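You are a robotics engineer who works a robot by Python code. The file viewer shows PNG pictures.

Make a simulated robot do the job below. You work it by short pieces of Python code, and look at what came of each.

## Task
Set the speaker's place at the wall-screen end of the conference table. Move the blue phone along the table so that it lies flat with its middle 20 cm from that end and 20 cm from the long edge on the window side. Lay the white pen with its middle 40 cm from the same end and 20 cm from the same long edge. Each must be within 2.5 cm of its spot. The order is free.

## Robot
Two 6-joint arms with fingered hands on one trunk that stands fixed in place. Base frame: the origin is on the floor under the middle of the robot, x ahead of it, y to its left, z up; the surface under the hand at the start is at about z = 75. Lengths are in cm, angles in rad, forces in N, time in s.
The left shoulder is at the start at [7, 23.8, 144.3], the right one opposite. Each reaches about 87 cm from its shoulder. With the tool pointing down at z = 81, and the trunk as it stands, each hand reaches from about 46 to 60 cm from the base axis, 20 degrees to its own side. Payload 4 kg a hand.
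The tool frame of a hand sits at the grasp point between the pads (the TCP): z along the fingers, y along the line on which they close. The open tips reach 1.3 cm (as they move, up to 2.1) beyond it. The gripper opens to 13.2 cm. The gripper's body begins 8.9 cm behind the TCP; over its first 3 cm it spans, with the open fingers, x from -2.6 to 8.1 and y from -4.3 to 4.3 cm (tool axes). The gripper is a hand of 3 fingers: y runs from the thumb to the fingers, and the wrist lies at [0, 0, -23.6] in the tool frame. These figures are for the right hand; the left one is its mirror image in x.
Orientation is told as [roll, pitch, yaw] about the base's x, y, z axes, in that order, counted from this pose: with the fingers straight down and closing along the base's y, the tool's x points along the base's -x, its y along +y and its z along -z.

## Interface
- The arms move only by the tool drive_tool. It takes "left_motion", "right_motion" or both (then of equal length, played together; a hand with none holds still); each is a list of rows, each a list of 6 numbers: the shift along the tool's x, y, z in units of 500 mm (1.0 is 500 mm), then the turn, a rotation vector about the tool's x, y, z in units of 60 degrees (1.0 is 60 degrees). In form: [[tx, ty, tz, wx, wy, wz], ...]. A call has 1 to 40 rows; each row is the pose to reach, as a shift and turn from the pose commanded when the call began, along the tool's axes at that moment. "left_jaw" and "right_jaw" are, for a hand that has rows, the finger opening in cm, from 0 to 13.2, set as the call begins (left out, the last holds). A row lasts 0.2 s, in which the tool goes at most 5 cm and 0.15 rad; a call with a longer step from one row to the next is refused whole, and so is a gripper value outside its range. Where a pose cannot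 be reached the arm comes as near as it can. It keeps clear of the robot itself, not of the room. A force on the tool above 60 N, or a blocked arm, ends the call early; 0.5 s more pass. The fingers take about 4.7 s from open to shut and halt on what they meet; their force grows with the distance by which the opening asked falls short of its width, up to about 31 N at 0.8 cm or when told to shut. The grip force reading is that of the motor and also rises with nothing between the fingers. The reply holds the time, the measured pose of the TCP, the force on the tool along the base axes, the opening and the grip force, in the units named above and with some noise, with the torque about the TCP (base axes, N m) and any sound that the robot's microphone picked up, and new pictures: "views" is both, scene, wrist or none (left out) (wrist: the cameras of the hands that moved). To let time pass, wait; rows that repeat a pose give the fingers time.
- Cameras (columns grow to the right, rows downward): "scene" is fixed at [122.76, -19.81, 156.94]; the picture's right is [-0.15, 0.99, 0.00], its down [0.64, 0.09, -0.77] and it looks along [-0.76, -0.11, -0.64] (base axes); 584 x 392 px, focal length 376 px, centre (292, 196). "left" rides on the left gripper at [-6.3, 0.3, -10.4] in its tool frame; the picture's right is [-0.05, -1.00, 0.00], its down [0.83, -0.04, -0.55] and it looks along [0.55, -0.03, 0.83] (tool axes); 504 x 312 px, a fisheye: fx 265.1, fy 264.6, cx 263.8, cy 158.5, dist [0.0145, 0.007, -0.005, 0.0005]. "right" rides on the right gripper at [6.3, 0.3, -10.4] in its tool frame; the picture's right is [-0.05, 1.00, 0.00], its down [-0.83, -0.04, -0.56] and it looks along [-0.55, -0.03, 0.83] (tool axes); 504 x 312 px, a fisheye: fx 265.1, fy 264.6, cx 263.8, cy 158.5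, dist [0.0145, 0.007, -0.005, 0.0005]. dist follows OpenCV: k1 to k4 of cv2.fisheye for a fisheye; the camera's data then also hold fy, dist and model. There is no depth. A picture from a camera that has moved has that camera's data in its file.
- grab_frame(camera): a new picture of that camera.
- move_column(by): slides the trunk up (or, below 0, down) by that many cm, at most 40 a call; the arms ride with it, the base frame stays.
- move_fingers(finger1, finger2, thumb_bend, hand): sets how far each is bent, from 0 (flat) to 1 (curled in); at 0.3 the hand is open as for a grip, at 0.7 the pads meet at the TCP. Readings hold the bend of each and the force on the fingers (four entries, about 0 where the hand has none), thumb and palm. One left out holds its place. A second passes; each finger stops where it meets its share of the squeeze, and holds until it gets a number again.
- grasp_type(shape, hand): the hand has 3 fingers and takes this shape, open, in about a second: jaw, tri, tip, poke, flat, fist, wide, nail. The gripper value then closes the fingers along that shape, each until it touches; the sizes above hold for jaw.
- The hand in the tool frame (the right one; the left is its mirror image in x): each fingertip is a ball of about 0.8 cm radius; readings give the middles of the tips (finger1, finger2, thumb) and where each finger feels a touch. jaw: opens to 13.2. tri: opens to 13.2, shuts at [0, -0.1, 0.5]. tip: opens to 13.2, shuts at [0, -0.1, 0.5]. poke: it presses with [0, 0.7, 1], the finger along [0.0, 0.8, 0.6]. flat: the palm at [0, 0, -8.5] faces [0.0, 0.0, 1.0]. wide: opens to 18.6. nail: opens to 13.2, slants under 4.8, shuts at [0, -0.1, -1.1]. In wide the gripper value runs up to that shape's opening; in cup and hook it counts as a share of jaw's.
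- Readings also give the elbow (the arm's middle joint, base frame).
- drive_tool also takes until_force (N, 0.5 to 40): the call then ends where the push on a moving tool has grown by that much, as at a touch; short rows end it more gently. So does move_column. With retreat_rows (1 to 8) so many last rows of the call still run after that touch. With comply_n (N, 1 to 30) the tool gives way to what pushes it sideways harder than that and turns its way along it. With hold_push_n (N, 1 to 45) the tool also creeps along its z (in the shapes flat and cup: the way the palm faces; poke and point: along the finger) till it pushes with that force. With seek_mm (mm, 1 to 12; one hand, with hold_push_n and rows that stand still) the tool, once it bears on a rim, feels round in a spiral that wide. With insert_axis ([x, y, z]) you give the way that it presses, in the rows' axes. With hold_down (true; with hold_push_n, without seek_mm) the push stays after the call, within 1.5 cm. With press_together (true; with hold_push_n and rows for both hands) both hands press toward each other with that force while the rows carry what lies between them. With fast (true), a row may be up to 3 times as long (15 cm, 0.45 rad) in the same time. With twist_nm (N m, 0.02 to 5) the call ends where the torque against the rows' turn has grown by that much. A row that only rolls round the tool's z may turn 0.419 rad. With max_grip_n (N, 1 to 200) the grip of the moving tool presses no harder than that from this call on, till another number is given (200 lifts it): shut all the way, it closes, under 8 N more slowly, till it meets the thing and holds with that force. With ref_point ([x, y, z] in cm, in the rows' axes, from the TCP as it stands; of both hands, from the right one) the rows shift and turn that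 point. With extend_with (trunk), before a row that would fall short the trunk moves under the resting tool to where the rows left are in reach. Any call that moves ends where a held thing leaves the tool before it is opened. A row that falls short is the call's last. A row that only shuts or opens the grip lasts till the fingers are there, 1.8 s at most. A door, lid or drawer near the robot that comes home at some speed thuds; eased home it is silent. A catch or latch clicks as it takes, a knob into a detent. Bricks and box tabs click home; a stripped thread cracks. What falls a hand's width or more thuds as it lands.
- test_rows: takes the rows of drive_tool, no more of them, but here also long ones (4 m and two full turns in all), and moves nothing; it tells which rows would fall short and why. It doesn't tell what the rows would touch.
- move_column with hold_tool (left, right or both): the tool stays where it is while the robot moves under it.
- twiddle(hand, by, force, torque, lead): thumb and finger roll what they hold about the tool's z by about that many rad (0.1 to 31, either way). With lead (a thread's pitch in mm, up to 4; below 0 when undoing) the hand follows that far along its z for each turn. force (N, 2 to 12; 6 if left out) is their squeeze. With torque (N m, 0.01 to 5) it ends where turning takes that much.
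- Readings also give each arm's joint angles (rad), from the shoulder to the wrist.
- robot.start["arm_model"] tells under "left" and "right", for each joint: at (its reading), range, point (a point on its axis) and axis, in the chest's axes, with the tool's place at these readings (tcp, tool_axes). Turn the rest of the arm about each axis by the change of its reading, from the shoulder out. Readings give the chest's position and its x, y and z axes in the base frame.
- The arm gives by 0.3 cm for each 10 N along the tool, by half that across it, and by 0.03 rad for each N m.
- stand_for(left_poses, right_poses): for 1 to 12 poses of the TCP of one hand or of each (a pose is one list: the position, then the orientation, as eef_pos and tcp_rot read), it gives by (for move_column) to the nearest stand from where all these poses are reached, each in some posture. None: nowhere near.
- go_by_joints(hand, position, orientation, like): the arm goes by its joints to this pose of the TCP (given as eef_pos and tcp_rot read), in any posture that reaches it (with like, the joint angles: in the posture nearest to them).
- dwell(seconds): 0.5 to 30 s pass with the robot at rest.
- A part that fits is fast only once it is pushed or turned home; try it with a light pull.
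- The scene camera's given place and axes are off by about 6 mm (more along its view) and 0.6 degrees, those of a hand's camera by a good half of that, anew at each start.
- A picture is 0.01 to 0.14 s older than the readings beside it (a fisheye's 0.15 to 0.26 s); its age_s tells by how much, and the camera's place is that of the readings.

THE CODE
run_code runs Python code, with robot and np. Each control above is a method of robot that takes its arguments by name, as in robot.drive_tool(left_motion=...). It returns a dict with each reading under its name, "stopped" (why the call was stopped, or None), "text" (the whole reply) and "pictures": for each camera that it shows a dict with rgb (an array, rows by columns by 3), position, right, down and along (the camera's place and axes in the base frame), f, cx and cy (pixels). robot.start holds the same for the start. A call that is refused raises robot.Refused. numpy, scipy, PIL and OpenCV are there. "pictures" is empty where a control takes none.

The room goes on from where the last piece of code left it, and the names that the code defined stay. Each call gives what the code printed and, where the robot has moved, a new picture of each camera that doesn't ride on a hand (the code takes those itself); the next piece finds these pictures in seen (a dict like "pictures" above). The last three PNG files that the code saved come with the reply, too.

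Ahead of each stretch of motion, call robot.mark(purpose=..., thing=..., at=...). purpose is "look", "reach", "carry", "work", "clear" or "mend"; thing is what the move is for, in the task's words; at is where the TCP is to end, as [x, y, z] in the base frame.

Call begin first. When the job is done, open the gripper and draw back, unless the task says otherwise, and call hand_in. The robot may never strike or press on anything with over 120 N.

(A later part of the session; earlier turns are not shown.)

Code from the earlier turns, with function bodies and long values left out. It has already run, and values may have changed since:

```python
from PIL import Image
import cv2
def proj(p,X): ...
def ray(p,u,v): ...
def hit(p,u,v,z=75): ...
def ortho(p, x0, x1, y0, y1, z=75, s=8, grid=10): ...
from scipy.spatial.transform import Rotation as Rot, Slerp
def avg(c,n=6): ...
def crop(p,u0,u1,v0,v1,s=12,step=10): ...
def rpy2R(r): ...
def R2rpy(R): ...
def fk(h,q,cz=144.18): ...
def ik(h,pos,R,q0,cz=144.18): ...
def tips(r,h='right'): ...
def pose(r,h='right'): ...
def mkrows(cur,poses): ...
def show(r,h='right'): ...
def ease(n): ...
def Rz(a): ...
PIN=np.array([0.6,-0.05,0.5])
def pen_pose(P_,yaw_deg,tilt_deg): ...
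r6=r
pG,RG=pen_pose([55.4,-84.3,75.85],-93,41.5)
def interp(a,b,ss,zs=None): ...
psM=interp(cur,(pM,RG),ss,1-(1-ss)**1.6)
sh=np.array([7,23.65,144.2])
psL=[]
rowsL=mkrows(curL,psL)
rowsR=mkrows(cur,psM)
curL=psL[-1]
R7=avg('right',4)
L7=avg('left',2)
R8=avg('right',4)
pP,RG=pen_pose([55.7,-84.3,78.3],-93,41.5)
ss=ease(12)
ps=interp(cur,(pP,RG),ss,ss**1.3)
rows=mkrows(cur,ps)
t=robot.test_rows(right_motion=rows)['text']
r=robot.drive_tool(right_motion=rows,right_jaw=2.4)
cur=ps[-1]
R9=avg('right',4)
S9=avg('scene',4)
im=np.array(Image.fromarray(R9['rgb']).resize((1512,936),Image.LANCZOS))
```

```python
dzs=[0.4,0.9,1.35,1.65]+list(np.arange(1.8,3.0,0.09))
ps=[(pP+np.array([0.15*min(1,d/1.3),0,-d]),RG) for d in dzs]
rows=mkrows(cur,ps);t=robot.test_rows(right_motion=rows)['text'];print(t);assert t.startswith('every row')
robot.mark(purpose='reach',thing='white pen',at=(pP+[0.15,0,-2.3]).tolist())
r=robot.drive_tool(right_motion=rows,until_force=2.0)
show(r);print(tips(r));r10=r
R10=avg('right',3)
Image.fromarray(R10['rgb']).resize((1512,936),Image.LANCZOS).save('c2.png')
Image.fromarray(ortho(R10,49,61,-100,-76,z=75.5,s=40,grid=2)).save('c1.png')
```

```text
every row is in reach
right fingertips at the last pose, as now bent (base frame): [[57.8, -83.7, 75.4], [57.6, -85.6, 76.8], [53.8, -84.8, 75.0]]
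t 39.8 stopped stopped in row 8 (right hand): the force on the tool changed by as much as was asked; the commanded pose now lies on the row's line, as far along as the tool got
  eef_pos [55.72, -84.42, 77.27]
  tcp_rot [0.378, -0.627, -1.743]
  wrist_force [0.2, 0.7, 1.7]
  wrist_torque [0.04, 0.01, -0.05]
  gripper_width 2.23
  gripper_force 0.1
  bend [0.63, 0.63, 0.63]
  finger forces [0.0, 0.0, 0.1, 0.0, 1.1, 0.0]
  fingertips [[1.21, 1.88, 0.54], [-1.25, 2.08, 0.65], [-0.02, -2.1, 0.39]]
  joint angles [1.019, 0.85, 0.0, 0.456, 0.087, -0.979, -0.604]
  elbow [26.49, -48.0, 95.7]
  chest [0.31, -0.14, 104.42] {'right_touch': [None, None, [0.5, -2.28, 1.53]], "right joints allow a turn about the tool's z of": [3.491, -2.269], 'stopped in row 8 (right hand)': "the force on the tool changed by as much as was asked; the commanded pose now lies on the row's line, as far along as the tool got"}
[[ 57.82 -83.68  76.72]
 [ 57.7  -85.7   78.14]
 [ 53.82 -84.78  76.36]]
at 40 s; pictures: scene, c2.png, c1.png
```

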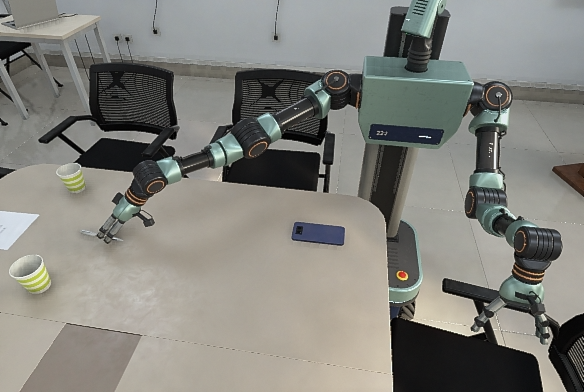

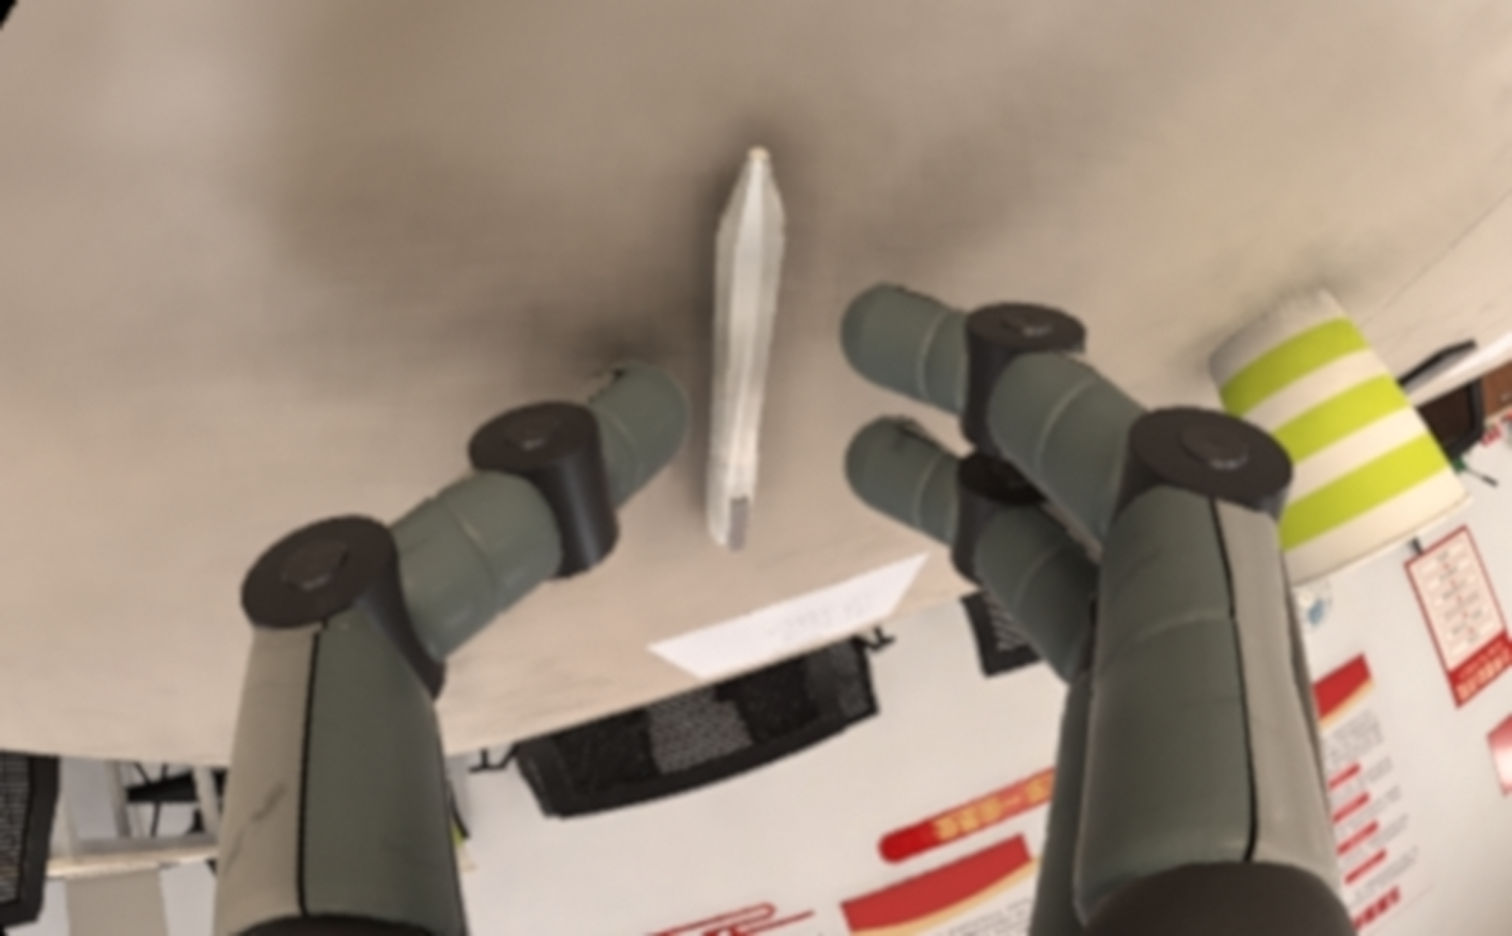

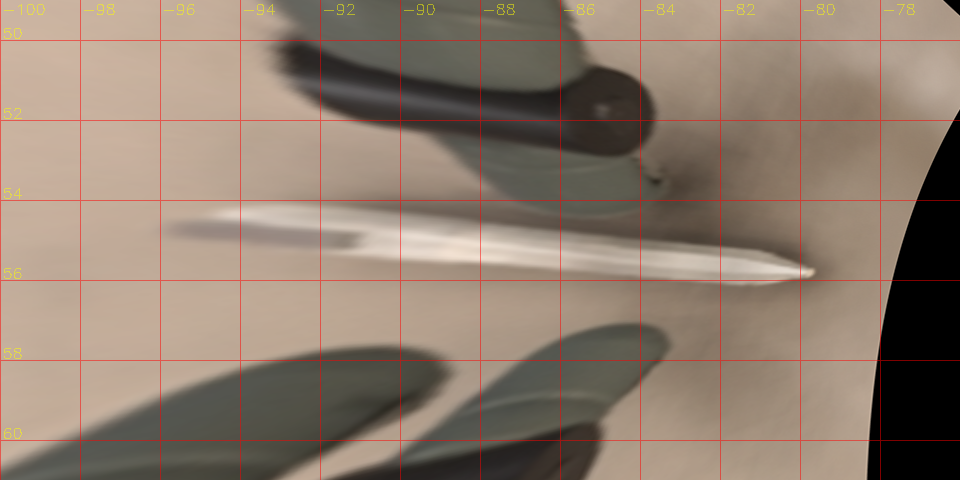

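```python
cur=(np.array([55.69,-84.47,77.27]),RG)
ps=[(cur[0]-[0,0,d],RG) for d in [0.08,0.17,0.26,0.32,0.33,0.33]]
robot.mark(purpose='reach',thing='white pen',at=ps[-1][0].tolist())
r=robot.drive_tool(right_motion=mkrows(cur,ps),right_jaw=0.0,max_grip_n=5);cur=ps[-1]
show(r);print(tips(r));r11=r
R11=avg('right',3)
Image.fromarray(R11['rgb']).resize((1512,936),Image.LANCZOS).save('c2.png')
Image.fromarray(ortho(R11,49,63,-100,-76,z=75.5,s=40,grid=2)).save('c1.png')
```

```text
t 41.9 stopped None
  eef_pos [55.68, -84.38, 76.86]
  tcp_rot [0.381, -0.628, -1.748]
  wrist_force [-0.5, -0.7, 4.5]
  wrist_torque [0.03, 0.03, -0.03]
  gripper_width 0.22
  gripper_force 5.2
  bend [0.7, 0.72, 0.69]
  finger forces [3.3, 0.0, 0.0, 0.0, 3.4, 0.1]
  fingertips [[1.2, 0.98, 0.52], [-1.17, 0.39, 0.45], [0.03, -0.78, 0.3]]
  joint angles [1.009, 0.852, 0.0, 0.463, 0.093, -0.977, -0.599]
  elbow [26.49, -47.89, 95.53]
  chest [0.27, -0.1, 104.43] {'right_touch': [[1.35, 0.33, 0.73], None, [0.4, -0.53, 0.92]], "right joints allow a turn about the tool's z of": [3.491, -2.269]}
[[ 56.92 -83.69  76.06]
 [ 56.01 -85.56  77.33]
 [ 55.02 -84.58  76.38]]
at 42 s; pictures: scene, c2.png, c1.png
```

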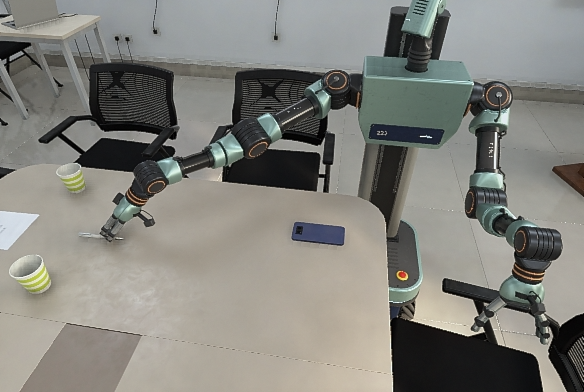

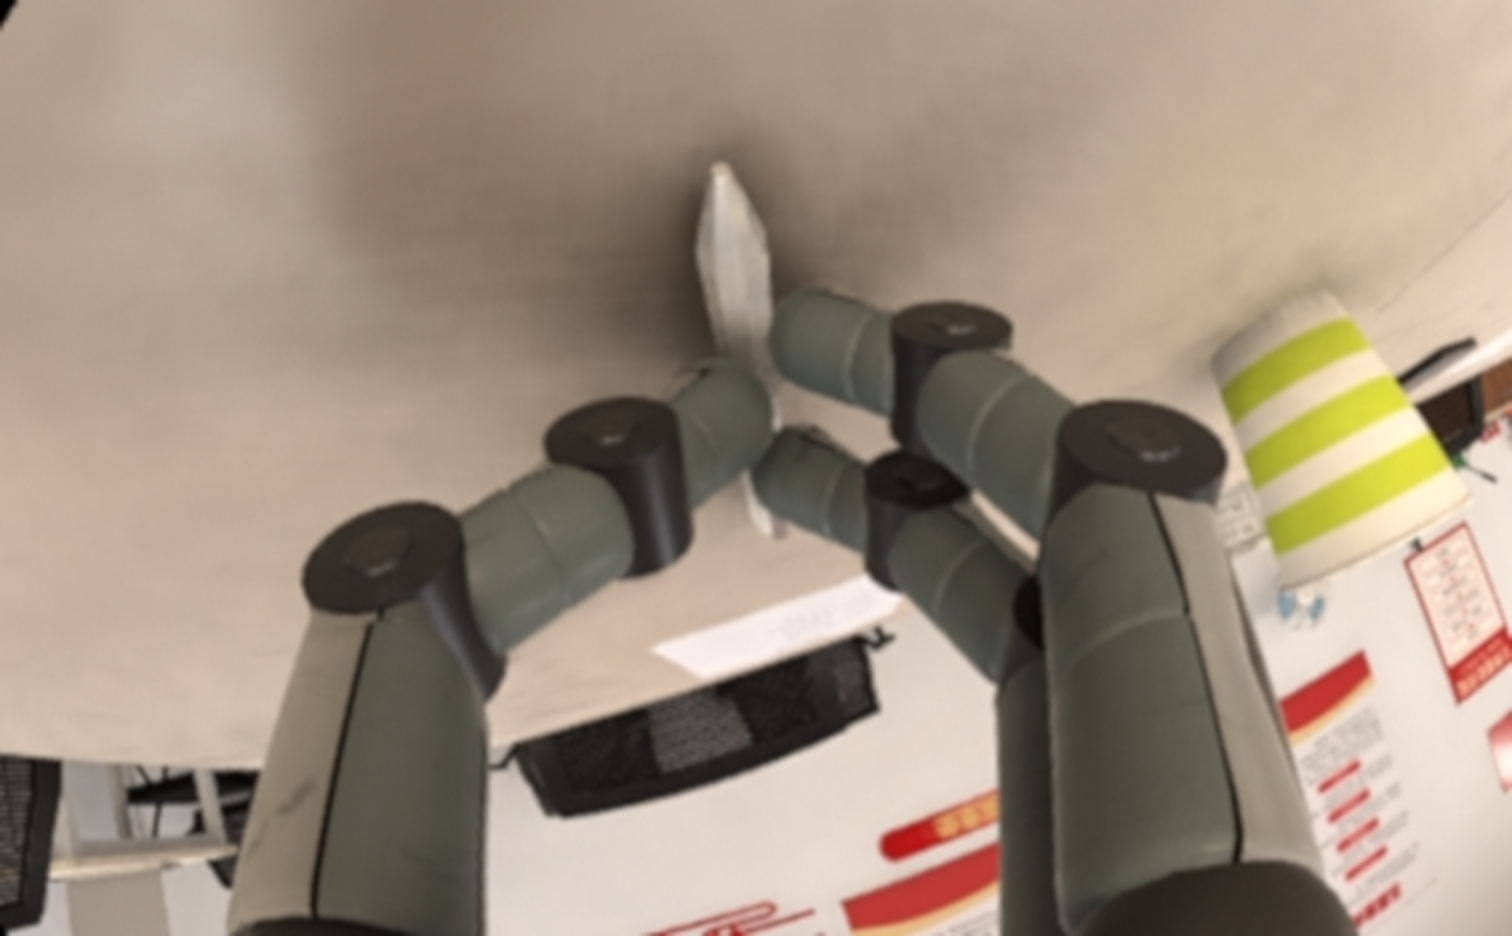

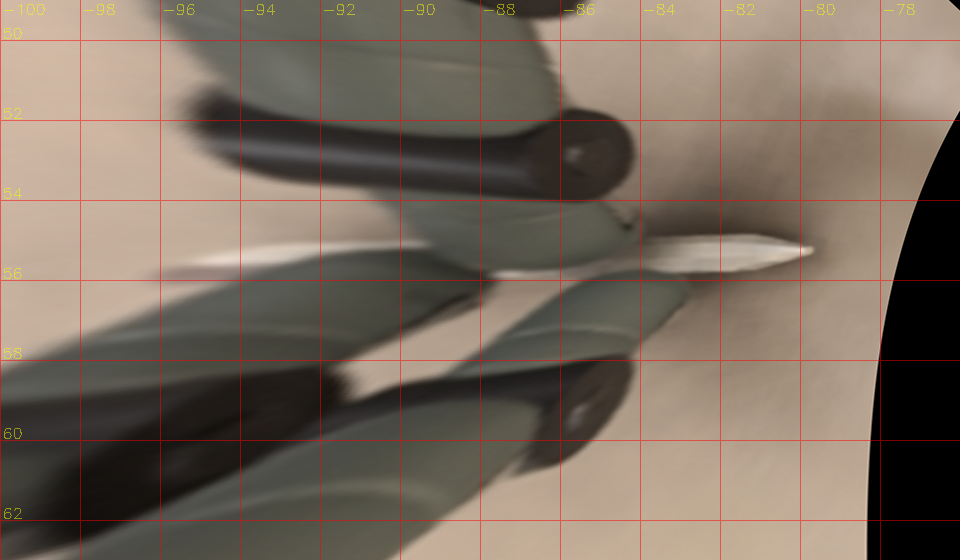

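```python
P0=cur[0]+RG@PIN
def drag_pose(s,yawtot=-24,bulge=1.5,P1=np.array([64.2,-21.0])):
    P_=P0.copy();P_[:2]+= (P1-P0[:2])*s;P_[0]+=bulge*np.sin(np.pi*s**1.7)
    u=min(1,s/0.65);u=u*u*(3-2*u)
    R=Rz(np.radians(yawtot)*u)@RG
    return P_-R@PIN,R
for yt,b in [(-24,1.5),(-32,1.0)]:
    q=r11['right_joint angles'];print(yt,b)
    for s in np.linspace(0,1,11):
        p,R=drag_pose(s,yt,b);q,e=ik('right',p,R,q,104.42);pts_=fk('right',q,104.42)[2];print(round(s,1),p,q,round(e,2),pts_[3],pts_[5])
    print(robot.test_rows(right_motion=mkrows(cur,[drag_pose(s,yt,b) for s in np.linspace(0.04,1,25)]))['text'])
S11=avg('scene',4)
Image.fromarray(crop(S11,60,380,60,260,5)).save('c1.png')
```

```text
-24 1.5
0.0 [ 55.69 -84.47  76.94] [ 1.07  0.84  0.    0.38  0.05 -0.93 -0.61] 0.0 [ 27.19 -47.57  96.7 ] [ 49.31 -70.17  94.64]
0.1 [ 56.61 -78.14  76.94] [ 0.74  0.83  0.    0.89  0.13 -1.22 -0.38] 0.0 [ 23.76 -47.37  90.45] [ 50.61 -63.67  94.64]
0.2 [ 57.65 -71.79  76.94] [ 0.67  0.75  0.    1.1   0.03 -1.4  -0.22] 0.0 [ 23.89 -45.49  87.81] [ 52.64 -56.95  94.64]
0.3 [ 58.75 -65.45  76.94] [ 0.68  0.61  0.    1.2  -0.14 -1.56 -0.1 ] 0.0 [ 25.75 -42.13  85.87] [ 55.11 -50.21  94.64]
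0.4 [ 59.91 -59.1   76.94] [ 0.72  0.45  0.    1.23 -0.32 -1.69 -0.01] 0.0 [ 28.2  -37.77  84.73] [ 57.73 -43.59  94.64]
0.5 [ 61.04 -52.75  76.94] [ 0.77  0.3   0.    1.21 -0.5  -1.77  0.07] 0.0 [ 30.4  -33.08  84.45] [ 60.14 -37.11  94.64]
0.6 [ 62.09 -46.41  76.94] [ 0.81  0.15  0.    1.17 -0.64 -1.83  0.14] 0.0 [ 31.95 -28.52  84.72] [ 61.96 -30.75  94.64]
0.7 [ 62.96 -40.08  76.94] [ 0.83  0.01  0.    1.14 -0.75 -1.86  0.19] 0.0 [ 32.71 -24.2   85.13] [ 62.94 -24.42  94.64]
0.8 [ 63.56 -33.75  76.94] [ 0.86 -0.11  0.    1.08 -0.85 -1.88  0.26] 0.0 [ 33.11 -20.1   86.03] [ 63.54 -18.09  94.64]
0.9 [ 63.88 -27.42  76.94] [ 0.9  -0.23  0.    0.98 -0.92 -1.9   0.35] 0.0 [ 33.33 -16.38  87.51] [ 63.86 -11.76  94.64]
1.0 [ 63.97 -21.09  76.94] [ 0.97 -0.34  0.    0.83 -0.95 -1.91  0.48] 0.0 [ 33.61 -13.2   89.79] [63.95 -5.43 94.64]
every row is in reach
right fingertips at the last pose, as now bent (base frame): [[65.3, -20.9, 75.9], [63.8, -22.2, 77.3], [63.2, -21.0, 76.3]]
-32 1.0
0.0 [ 55.69 -84.47  76.94] [ 1.07  0.84  0.    0.38  0.05 -0.93 -0.61] 0.0 [ 27.19 -47.57  96.7 ] [ 49.31 -70.17  94.64]
0.1 [ 56.58 -78.13  76.94] [ 0.74  0.83  0.    0.89  0.12 -1.22 -0.37] 0.0 [ 23.86 -47.31  90.46] [ 50.71 -63.62  94.64]
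0.2 [ 57.54 -71.79  76.94] [ 0.68  0.73  0.    1.09 -0.   -1.42 -0.19] 0.0 [ 24.29 -45.22  87.87] [ 53.   -56.8   94.64]
0.3 [ 58.55 -65.43  76.94] [ 0.71  0.59  0.    1.17 -0.18 -1.59 -0.06] 0.0 [ 26.51 -41.6   86.13] [ 55.86 -50.01  94.64]
0.4 [ 59.59 -59.08  76.94] [ 0.76  0.43  0.    1.17 -0.38 -1.72  0.05] 0.0 [ 29.22 -37.12  85.42] [ 58.87 -43.43  94.64]
0.5 [ 60.62 -52.72  76.94] [ 0.82  0.28  0.    1.12 -0.55 -1.81  0.17] 0.0 [ 31.56 -32.56  85.64] [ 61.61 -37.09  94.64]
0.6 [ 61.6  -46.38  76.94] [ 0.87  0.14  0.    1.06 -0.67 -1.87  0.27] 0.0 [ 33.15 -28.29  86.28] [ 63.61 -30.84  94.64]
0.7 [ 62.45 -40.04  76.94] [ 0.9   0.02  0.    1.02 -0.76 -1.91  0.33] 0.0 [ 33.9  -24.24  86.83] [ 64.61 -24.53  94.64]
0.8 [ 63.13 -33.71  76.94] [ 0.93 -0.1   0.    0.94 -0.83 -1.93  0.41] 0.0 [ 34.4  -20.4   87.94] [ 65.29 -18.2   94.64]
0.9 [ 63.62 -27.38  76.94] [ 0.99 -0.21  0.    0.81 -0.87 -1.94  0.52] 0.0 [ 34.86 -16.95  89.89] [ 65.78 -11.87  94.64]
1.0 [ 63.96 -21.05  76.94] [ 1.11 -0.31  0.    0.58 -0.85 -1.93  0.69] 0.0 [ 35.61 -14.04  93.43] [66.12 -5.54 94.64]
every row is in reach
right fingertips at the last pose, as now bent (base frame): [[65.3, -21.0, 75.9], [63.6, -22.2, 77.3], [63.2, -20.8, 76.3]]
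at 42 s; pictures: scene, c1.png
```

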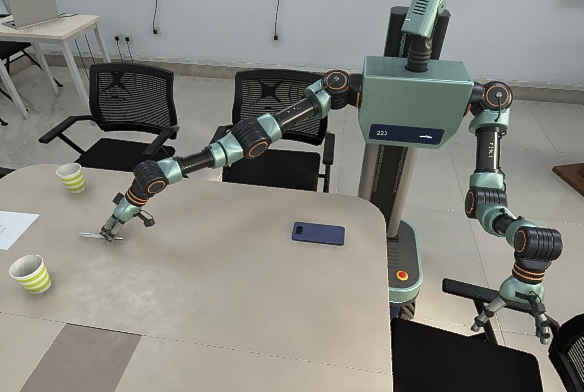

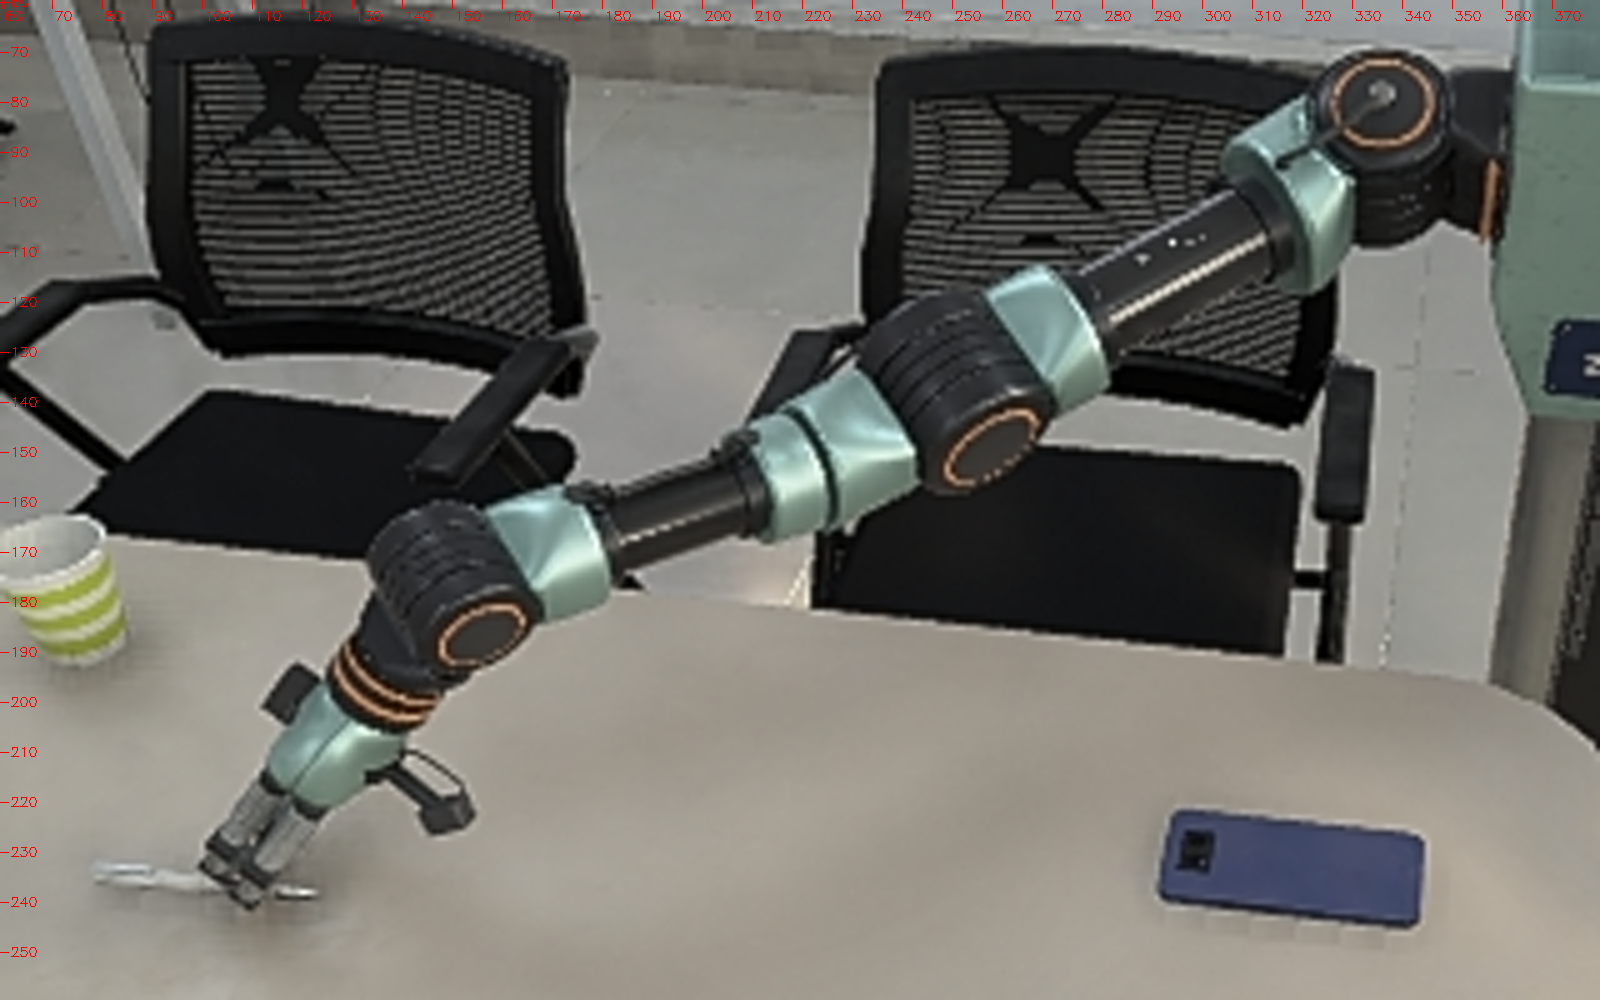

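```python
ss=0.27*ease(14)
ps=[drag_pose(s,-28,1.0) for s in ss]
rows=mkrows(cur,ps)
down=(cur[1].T@np.array([0,0,-1.])).tolist()
robot.mark(purpose='carry',thing='white pen',at=drag_pose(1,-28,1.0)[0].tolist())
try:
    r=robot.drive_tool(right_motion=rows,hold_push_n=3,insert_axis=down);cur=ps[-1]
    show(r);print(tips(r),cur[0]);r12=r
    R12=avg('right',3)
    Image.fromarray(R12['rgb']).resize((1512,936),Image.LANCZOS).save('c2.png')
    Image.fromarray(ortho(R12,50,66,-84,-58,z=75.5,s=40,grid=2)).save('c1.png')
except robot.Refused as ex: print('refused',ex)
```

```text
t 45.0 stopped None
  eef_pos [58.25, -67.34, 76.96]
  tcp_rot [0.384, -0.632, -1.929]
  wrist_force [-0.2, -0.9, 1.7]
  wrist_torque [-0.04, 0.0, 0.02]
  gripper_width 0.17
  gripper_force 4.8
  bend [0.7, 0.72, 0.71]
  finger forces [1.7, 0.1, 0.0, 0.0, 2.5, 0.0]
  fingertips [[1.19, 0.8, 0.56], [-1.14, 0.52, 0.4], [-0.02, -0.71, 0.16]]
  joint angles [0.661, 0.658, 0.0, 1.204, -0.093, -1.545, -0.112]
  elbow [24.82, -43.43, 86.35]
  chest [0.31, -0.1, 104.42] {'right_touch': [[1.14, 0.18, 0.83], None, [0.44, -0.36, 0.74]], "right joints allow a turn about the tool's z of": [2.967, -2.793]}
[[ 59.43 -66.9   76.08]
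 [ 58.48 -68.52  77.49]
 [ 57.6  -67.37  76.64]] [ 58.25 -67.34  76.94]
at 45 s; pictures: scene, c2.png, c1.png
```

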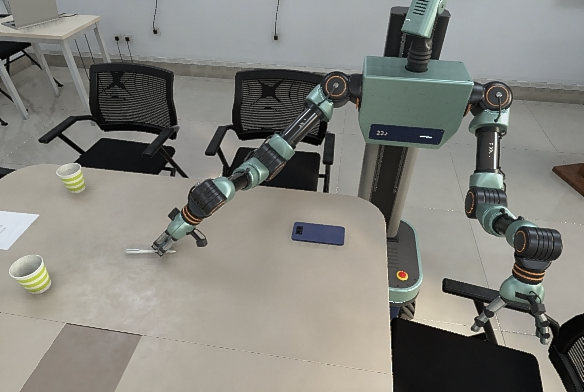

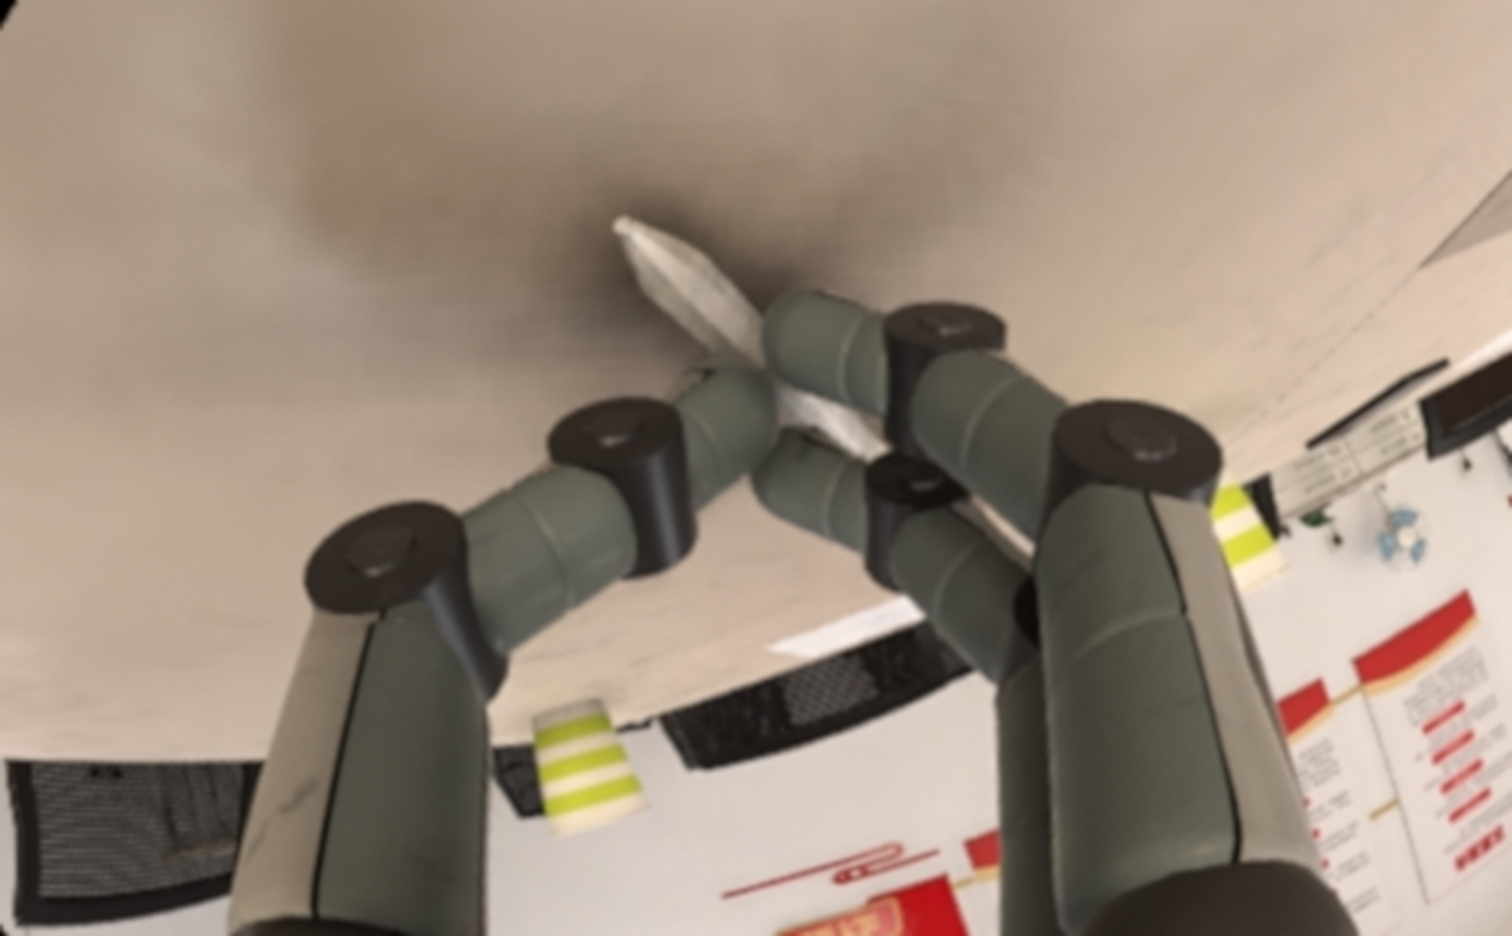

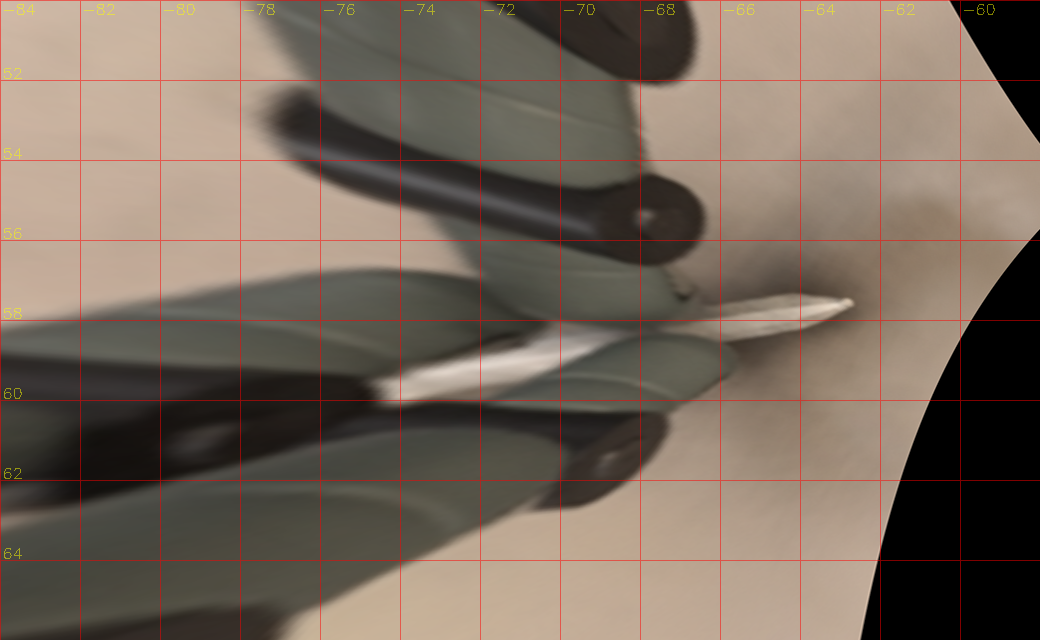

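```python
Pa=cur[0]+cur[1]@PIN;Ra=cur[1]
def drag2(s,P1=np.array([63.8,-21.3])):
    P_=Pa.copy();P_[:2]+=(P1-Pa[:2])*s;P_[0]+=1.4*np.sin(np.pi*s)
    u=min(1,s/0.35);u=1-(1-u)**2
    R=Rz(np.radians(-12.5)*u)@Ra
    return P_-R@PIN,R
ps=[drag2(s) for s in ease(30)]
q=r12['right_joint angles'];el=[]
for p,R in ps:
    q,e=ik('right',p,R,q,104.42);el.append(fk('right',q,104.42)[2][3][2]);assert e<0.01
print(min(el),q)
rows=mkrows(cur,ps);t=robot.test_rows(right_motion=rows)['text'];print(t);assert t.startswith('every row') and min(el)>84
robot.mark(purpose='carry',thing='white pen',at=ps[-1][0].tolist())
r=robot.drive_tool(right_motion=rows,hold_push_n=3.5,insert_axis=(cur[1].T@np.array([0,0,-1.])).tolist());cur=ps[-1]
show(r);print(tips(r),cur[0]);r13=r
R13=avg('right',3);S13=avg('scene',4)
Image.fromarray(R13['rgb']).resize((1512,936),Image.LANCZOS).save('c2.png')
Image.fromarray(np.vstack([ortho(p,58,70,-36,0,z=75.5,s=40,grid=2) for p in (R13,S13)])).save('c1.png')
```

```text
84.51272727936316 [ 0.93 -0.34  0.    0.9  -0.97 -1.91  0.43]
right hand would fall short: row 29, 30 (row 29: the arm would meet the robot's body; short by 0.4 cm and 0.0 rad; the last pose is in reach with the trunk moved by 10.0 cm; with extend_with the robot looks for a place from which the rows are in reach)
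right fingertips at the last pose, as now bent (base frame): [[64.8, -21.1, 76.0], [63.5, -22.6, 77.4], [62.9, -21.2, 76.5]]
Traceback (most recent call last):
  File "code21", line 13, in <module>
    rows=mkrows(cur,ps);t=robot.test_rows(right_motion=rows)['text'];print(t);assert t.startswith('every row') and min(el)>84
                                                                                     ^^^^^^^^^^^^^^^^^^^^^^^^^^^^^^^^^^^^^^^^
AssertionError
at 45 s; pictures: scene
```

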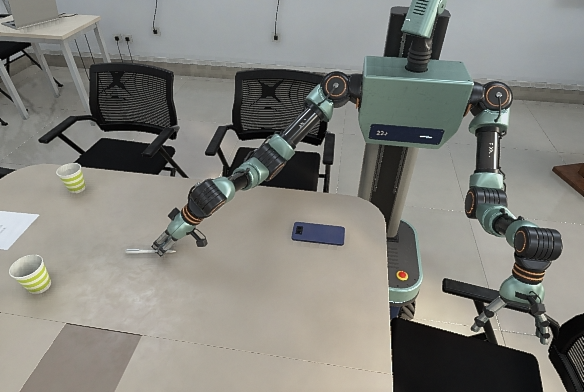

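```python
def drag2(s,dy,P1):
    P_=Pa.copy();P_[:2]+=(P1-Pa[:2])*s;P_[0]+=1.0*np.sin(np.pi*s)
    u=min(1,s/0.5);u=1-(1-u)**2
    R=Rz(np.radians(dy)*u)@Ra
    return P_-R@PIN,R
ok=None
for dy in [-16,-18,-20,-22]:
    P1=np.array([63.75+2.7*np.sin(np.radians(-dy-11)),-21.3])
    ps=[drag2(s,dy,P1) for s in ease(30)]
    t=robot.test_rows(right_motion=mkrows(cur,ps+[(ps[-1][0]+[0,0.6,-0.3],ps[-1][1])]))['text'];print(dy,t[:150])
    if t.startswith('every row'): ok=dy;break
assert ok
robot.mark(purpose='carry',thing='white pen',at=ps[-1][0].tolist())
r=robot.drive_tool(right_motion=mkrows(cur,ps),hold_push_n=3.5,insert_axis=(cur[1].T@np.array([0,0,-1.])).tolist());cur=ps[-1]
show(r);print(tips(r),cur[0]);r13=r
R13=avg('right',3);S13=avg('scene',4)
Image.fromarray(R13['rgb']).resize((1512,936),Image.LANCZOS).save('c2.png')
Image.fromarray(np.vstack([ortho(p,58,70,-36,0,z=75.5,s=40,grid=2) for p in (R13,S13)])).save('c1.png')
```

```text
-16 every row is in reach
right fingertips at the last pose, as now bent (base frame): [[65.0, -20.6, 75.7], [63.6, -22.0, 77.1], [63.1, -20.6, 76.2]]
t 51.3 stopped None
  eef_pos [63.73, -21.21, 77.05]
  tcp_rot [0.386, -0.633, -2.208]
  wrist_force [-0.4, -0.7, 2.8]
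  wrist_torque [-0.03, 0.01, 0.01]
  gripper_width 0.02
  gripper_force 4.7
  bend [0.7, 0.72, 0.71]
  finger forces [2.9, 0.0, 0.0, 0.0, 4.1, 0.0]
  fingertips [[1.2, 0.66, 0.48], [-1.22, 0.43, 0.5], [0.01, -0.61, 0.31]]
  joint angles [0.972, -0.335, 0.0, 0.829, -0.948, -1.934, 0.503]
  elbow [33.39, -13.3, 89.71]
  chest [0.41, 0.03, 104.35] {'right_touch': [[1.09, 0.15, 0.83], None, [0.36, -0.35, 0.7]], "right joints allow a turn about the tool's z of": [2.443, -3.491]}
[[ 64.87 -21.    76.18]
 [ 63.51 -22.49  77.53]
 [ 63.19 -21.18  76.63]] [ 63.75 -21.38  76.94]
at 51 s; pictures: scene, c2.png, c1.png
```

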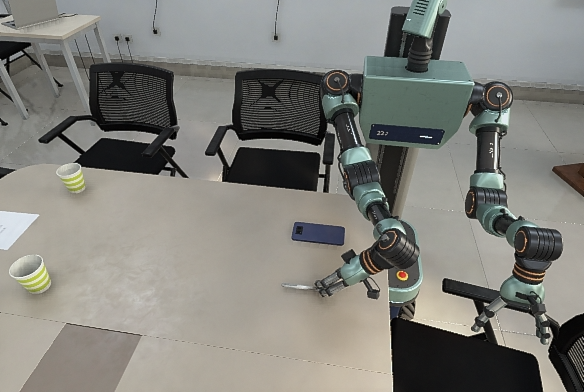

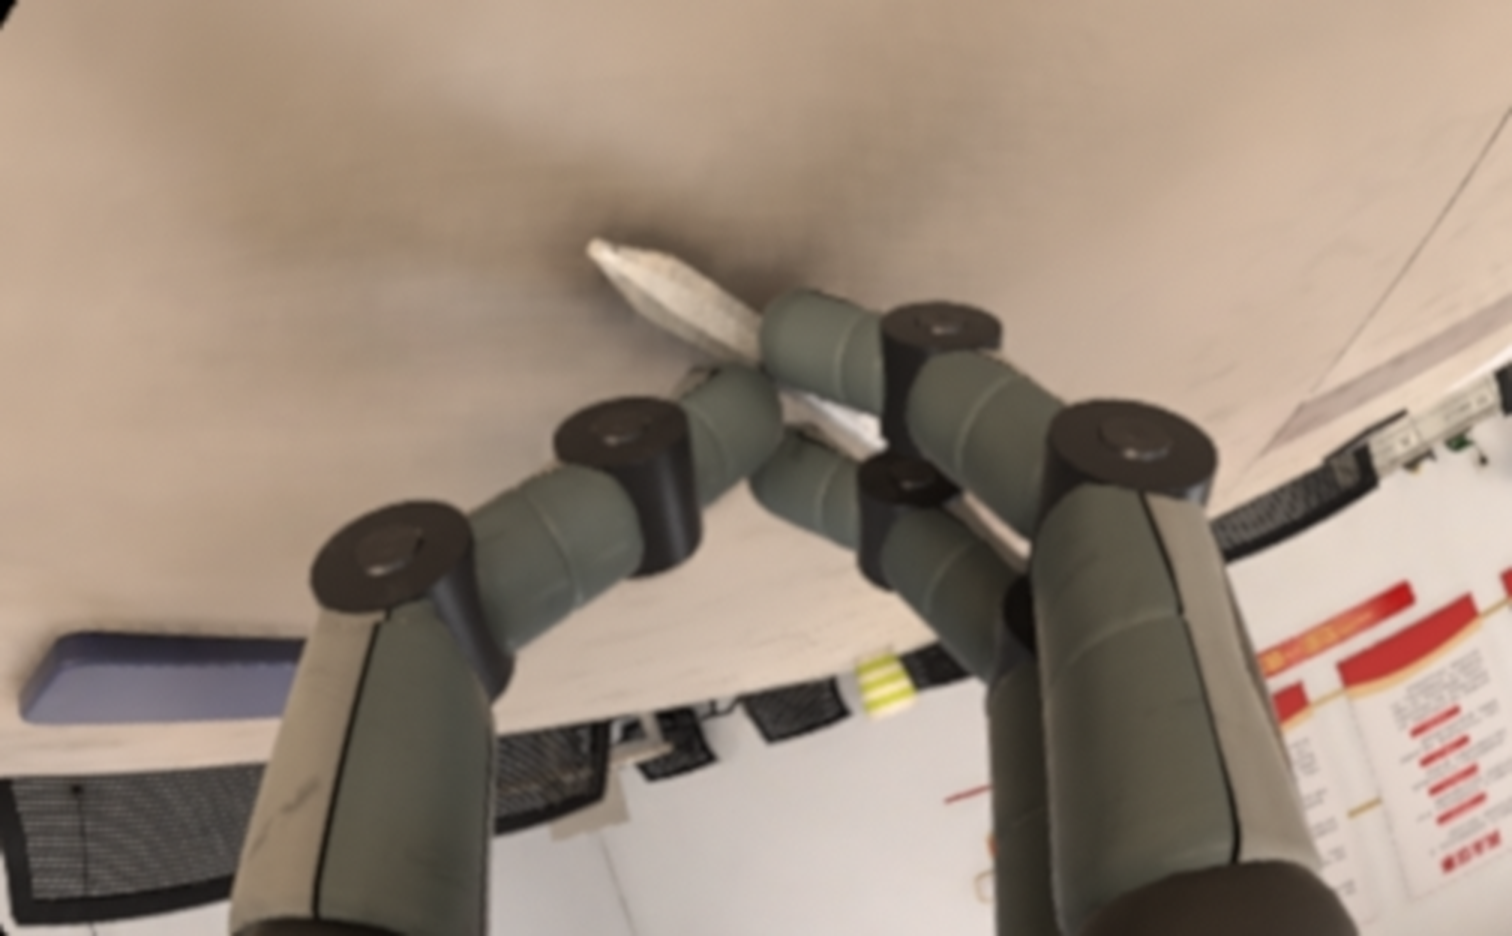

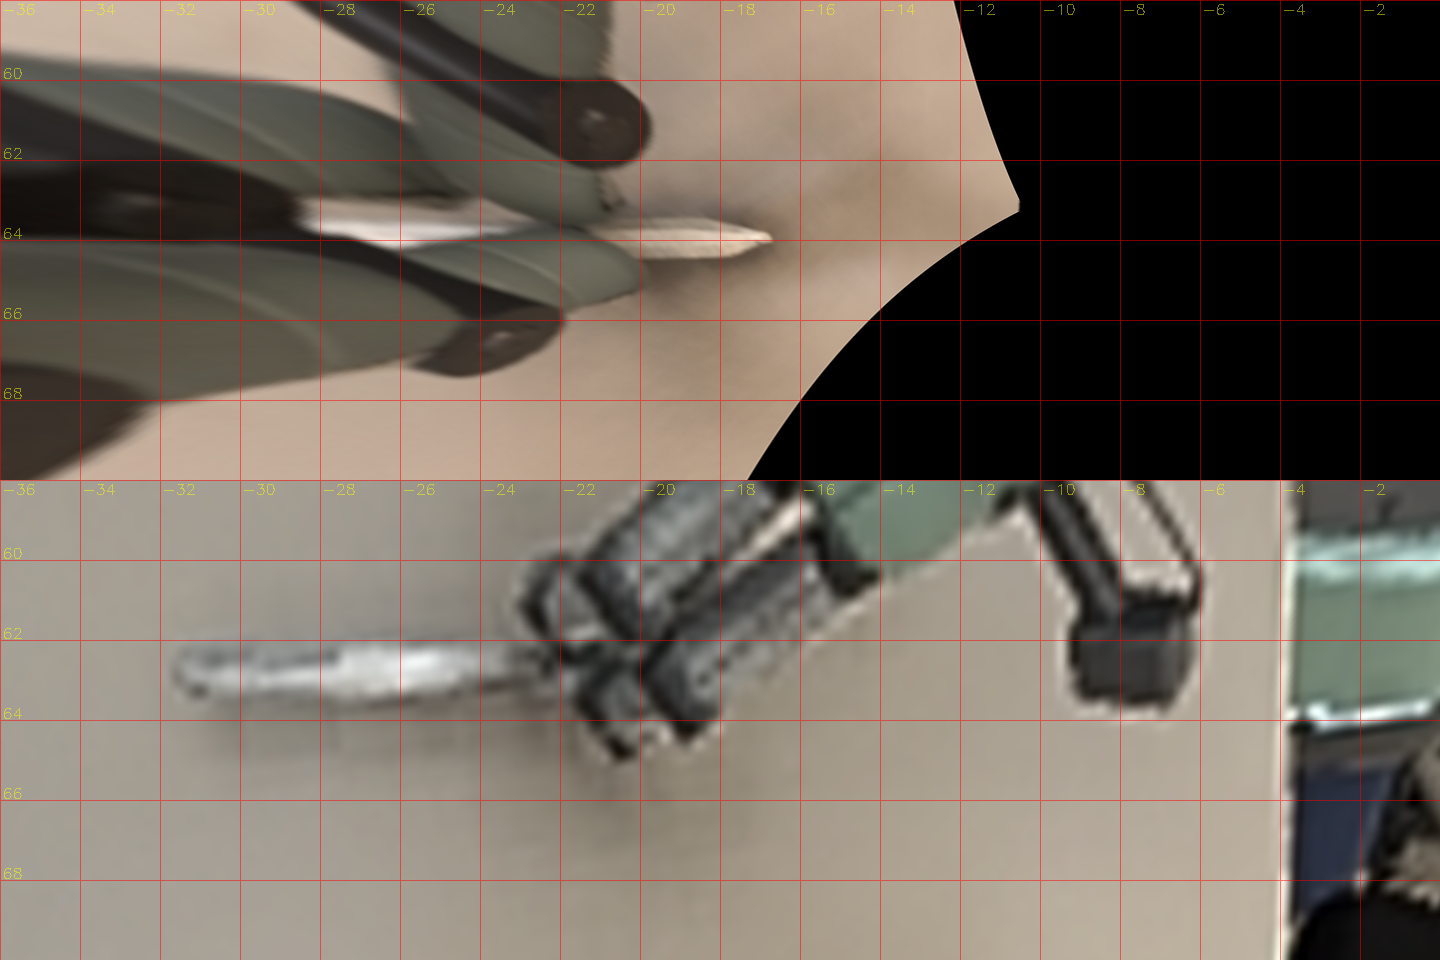

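```python
c=pose(r13)
ps=[(c[0]+[0,0,d],c[1]) for d in [0.1,0.2,0.28,0.34,0.4]]
robot.mark(purpose='clear',thing='white pen',at=(c[0]+[0,0,20.4]).tolist())
r=robot.drive_tool(right_motion=mkrows(c,ps),right_jaw=2.4)
show(r);print(tips(r));r14=r
R14=avg('right',3);S14=avg('scene',4)
Image.fromarray(R14['rgb']).resize((1512,936),Image.LANCZOS).save('c2.png')
Image.fromarray(np.vstack([ortho(p,58,70,-36,0,z=75.5,s=40,grid=2) for p in (R14,S14)])).save('c1.png')
```

```text
t 53.6 stopped None
  eef_pos [63.67, -21.15, 77.31]
  tcp_rot [0.385, -0.632, -2.208]
  wrist_force [-0.2, 0.2, 0.9]
  wrist_torque [-0.01, -0.01, 0.01]
  gripper_width 2.31
  gripper_force 0.1
  bend [0.63, 0.63, 0.63]
  finger forces [0.0, 0.1, 0.1, 0.0, 0.1, 0.0]
  fingertips [[1.17, 1.95, 0.55], [-1.21, 1.9, 0.47], [0.0, -2.1, 0.43]]
  joint angles [0.97, -0.335, 0.0, 0.845, -0.951, -1.943, 0.49]
  elbow [33.67, -13.17, 90.08]
  chest [0.44, 0.03, 104.35] {"right joints allow a turn about the tool's z of": [2.443, -3.491]}
[[ 65.93 -21.48  76.8 ]
 [ 64.74 -22.96  78.25]
 [ 61.82 -20.65  76.35]]
at 54 s; pictures: scene, c2.png, c1.png
```

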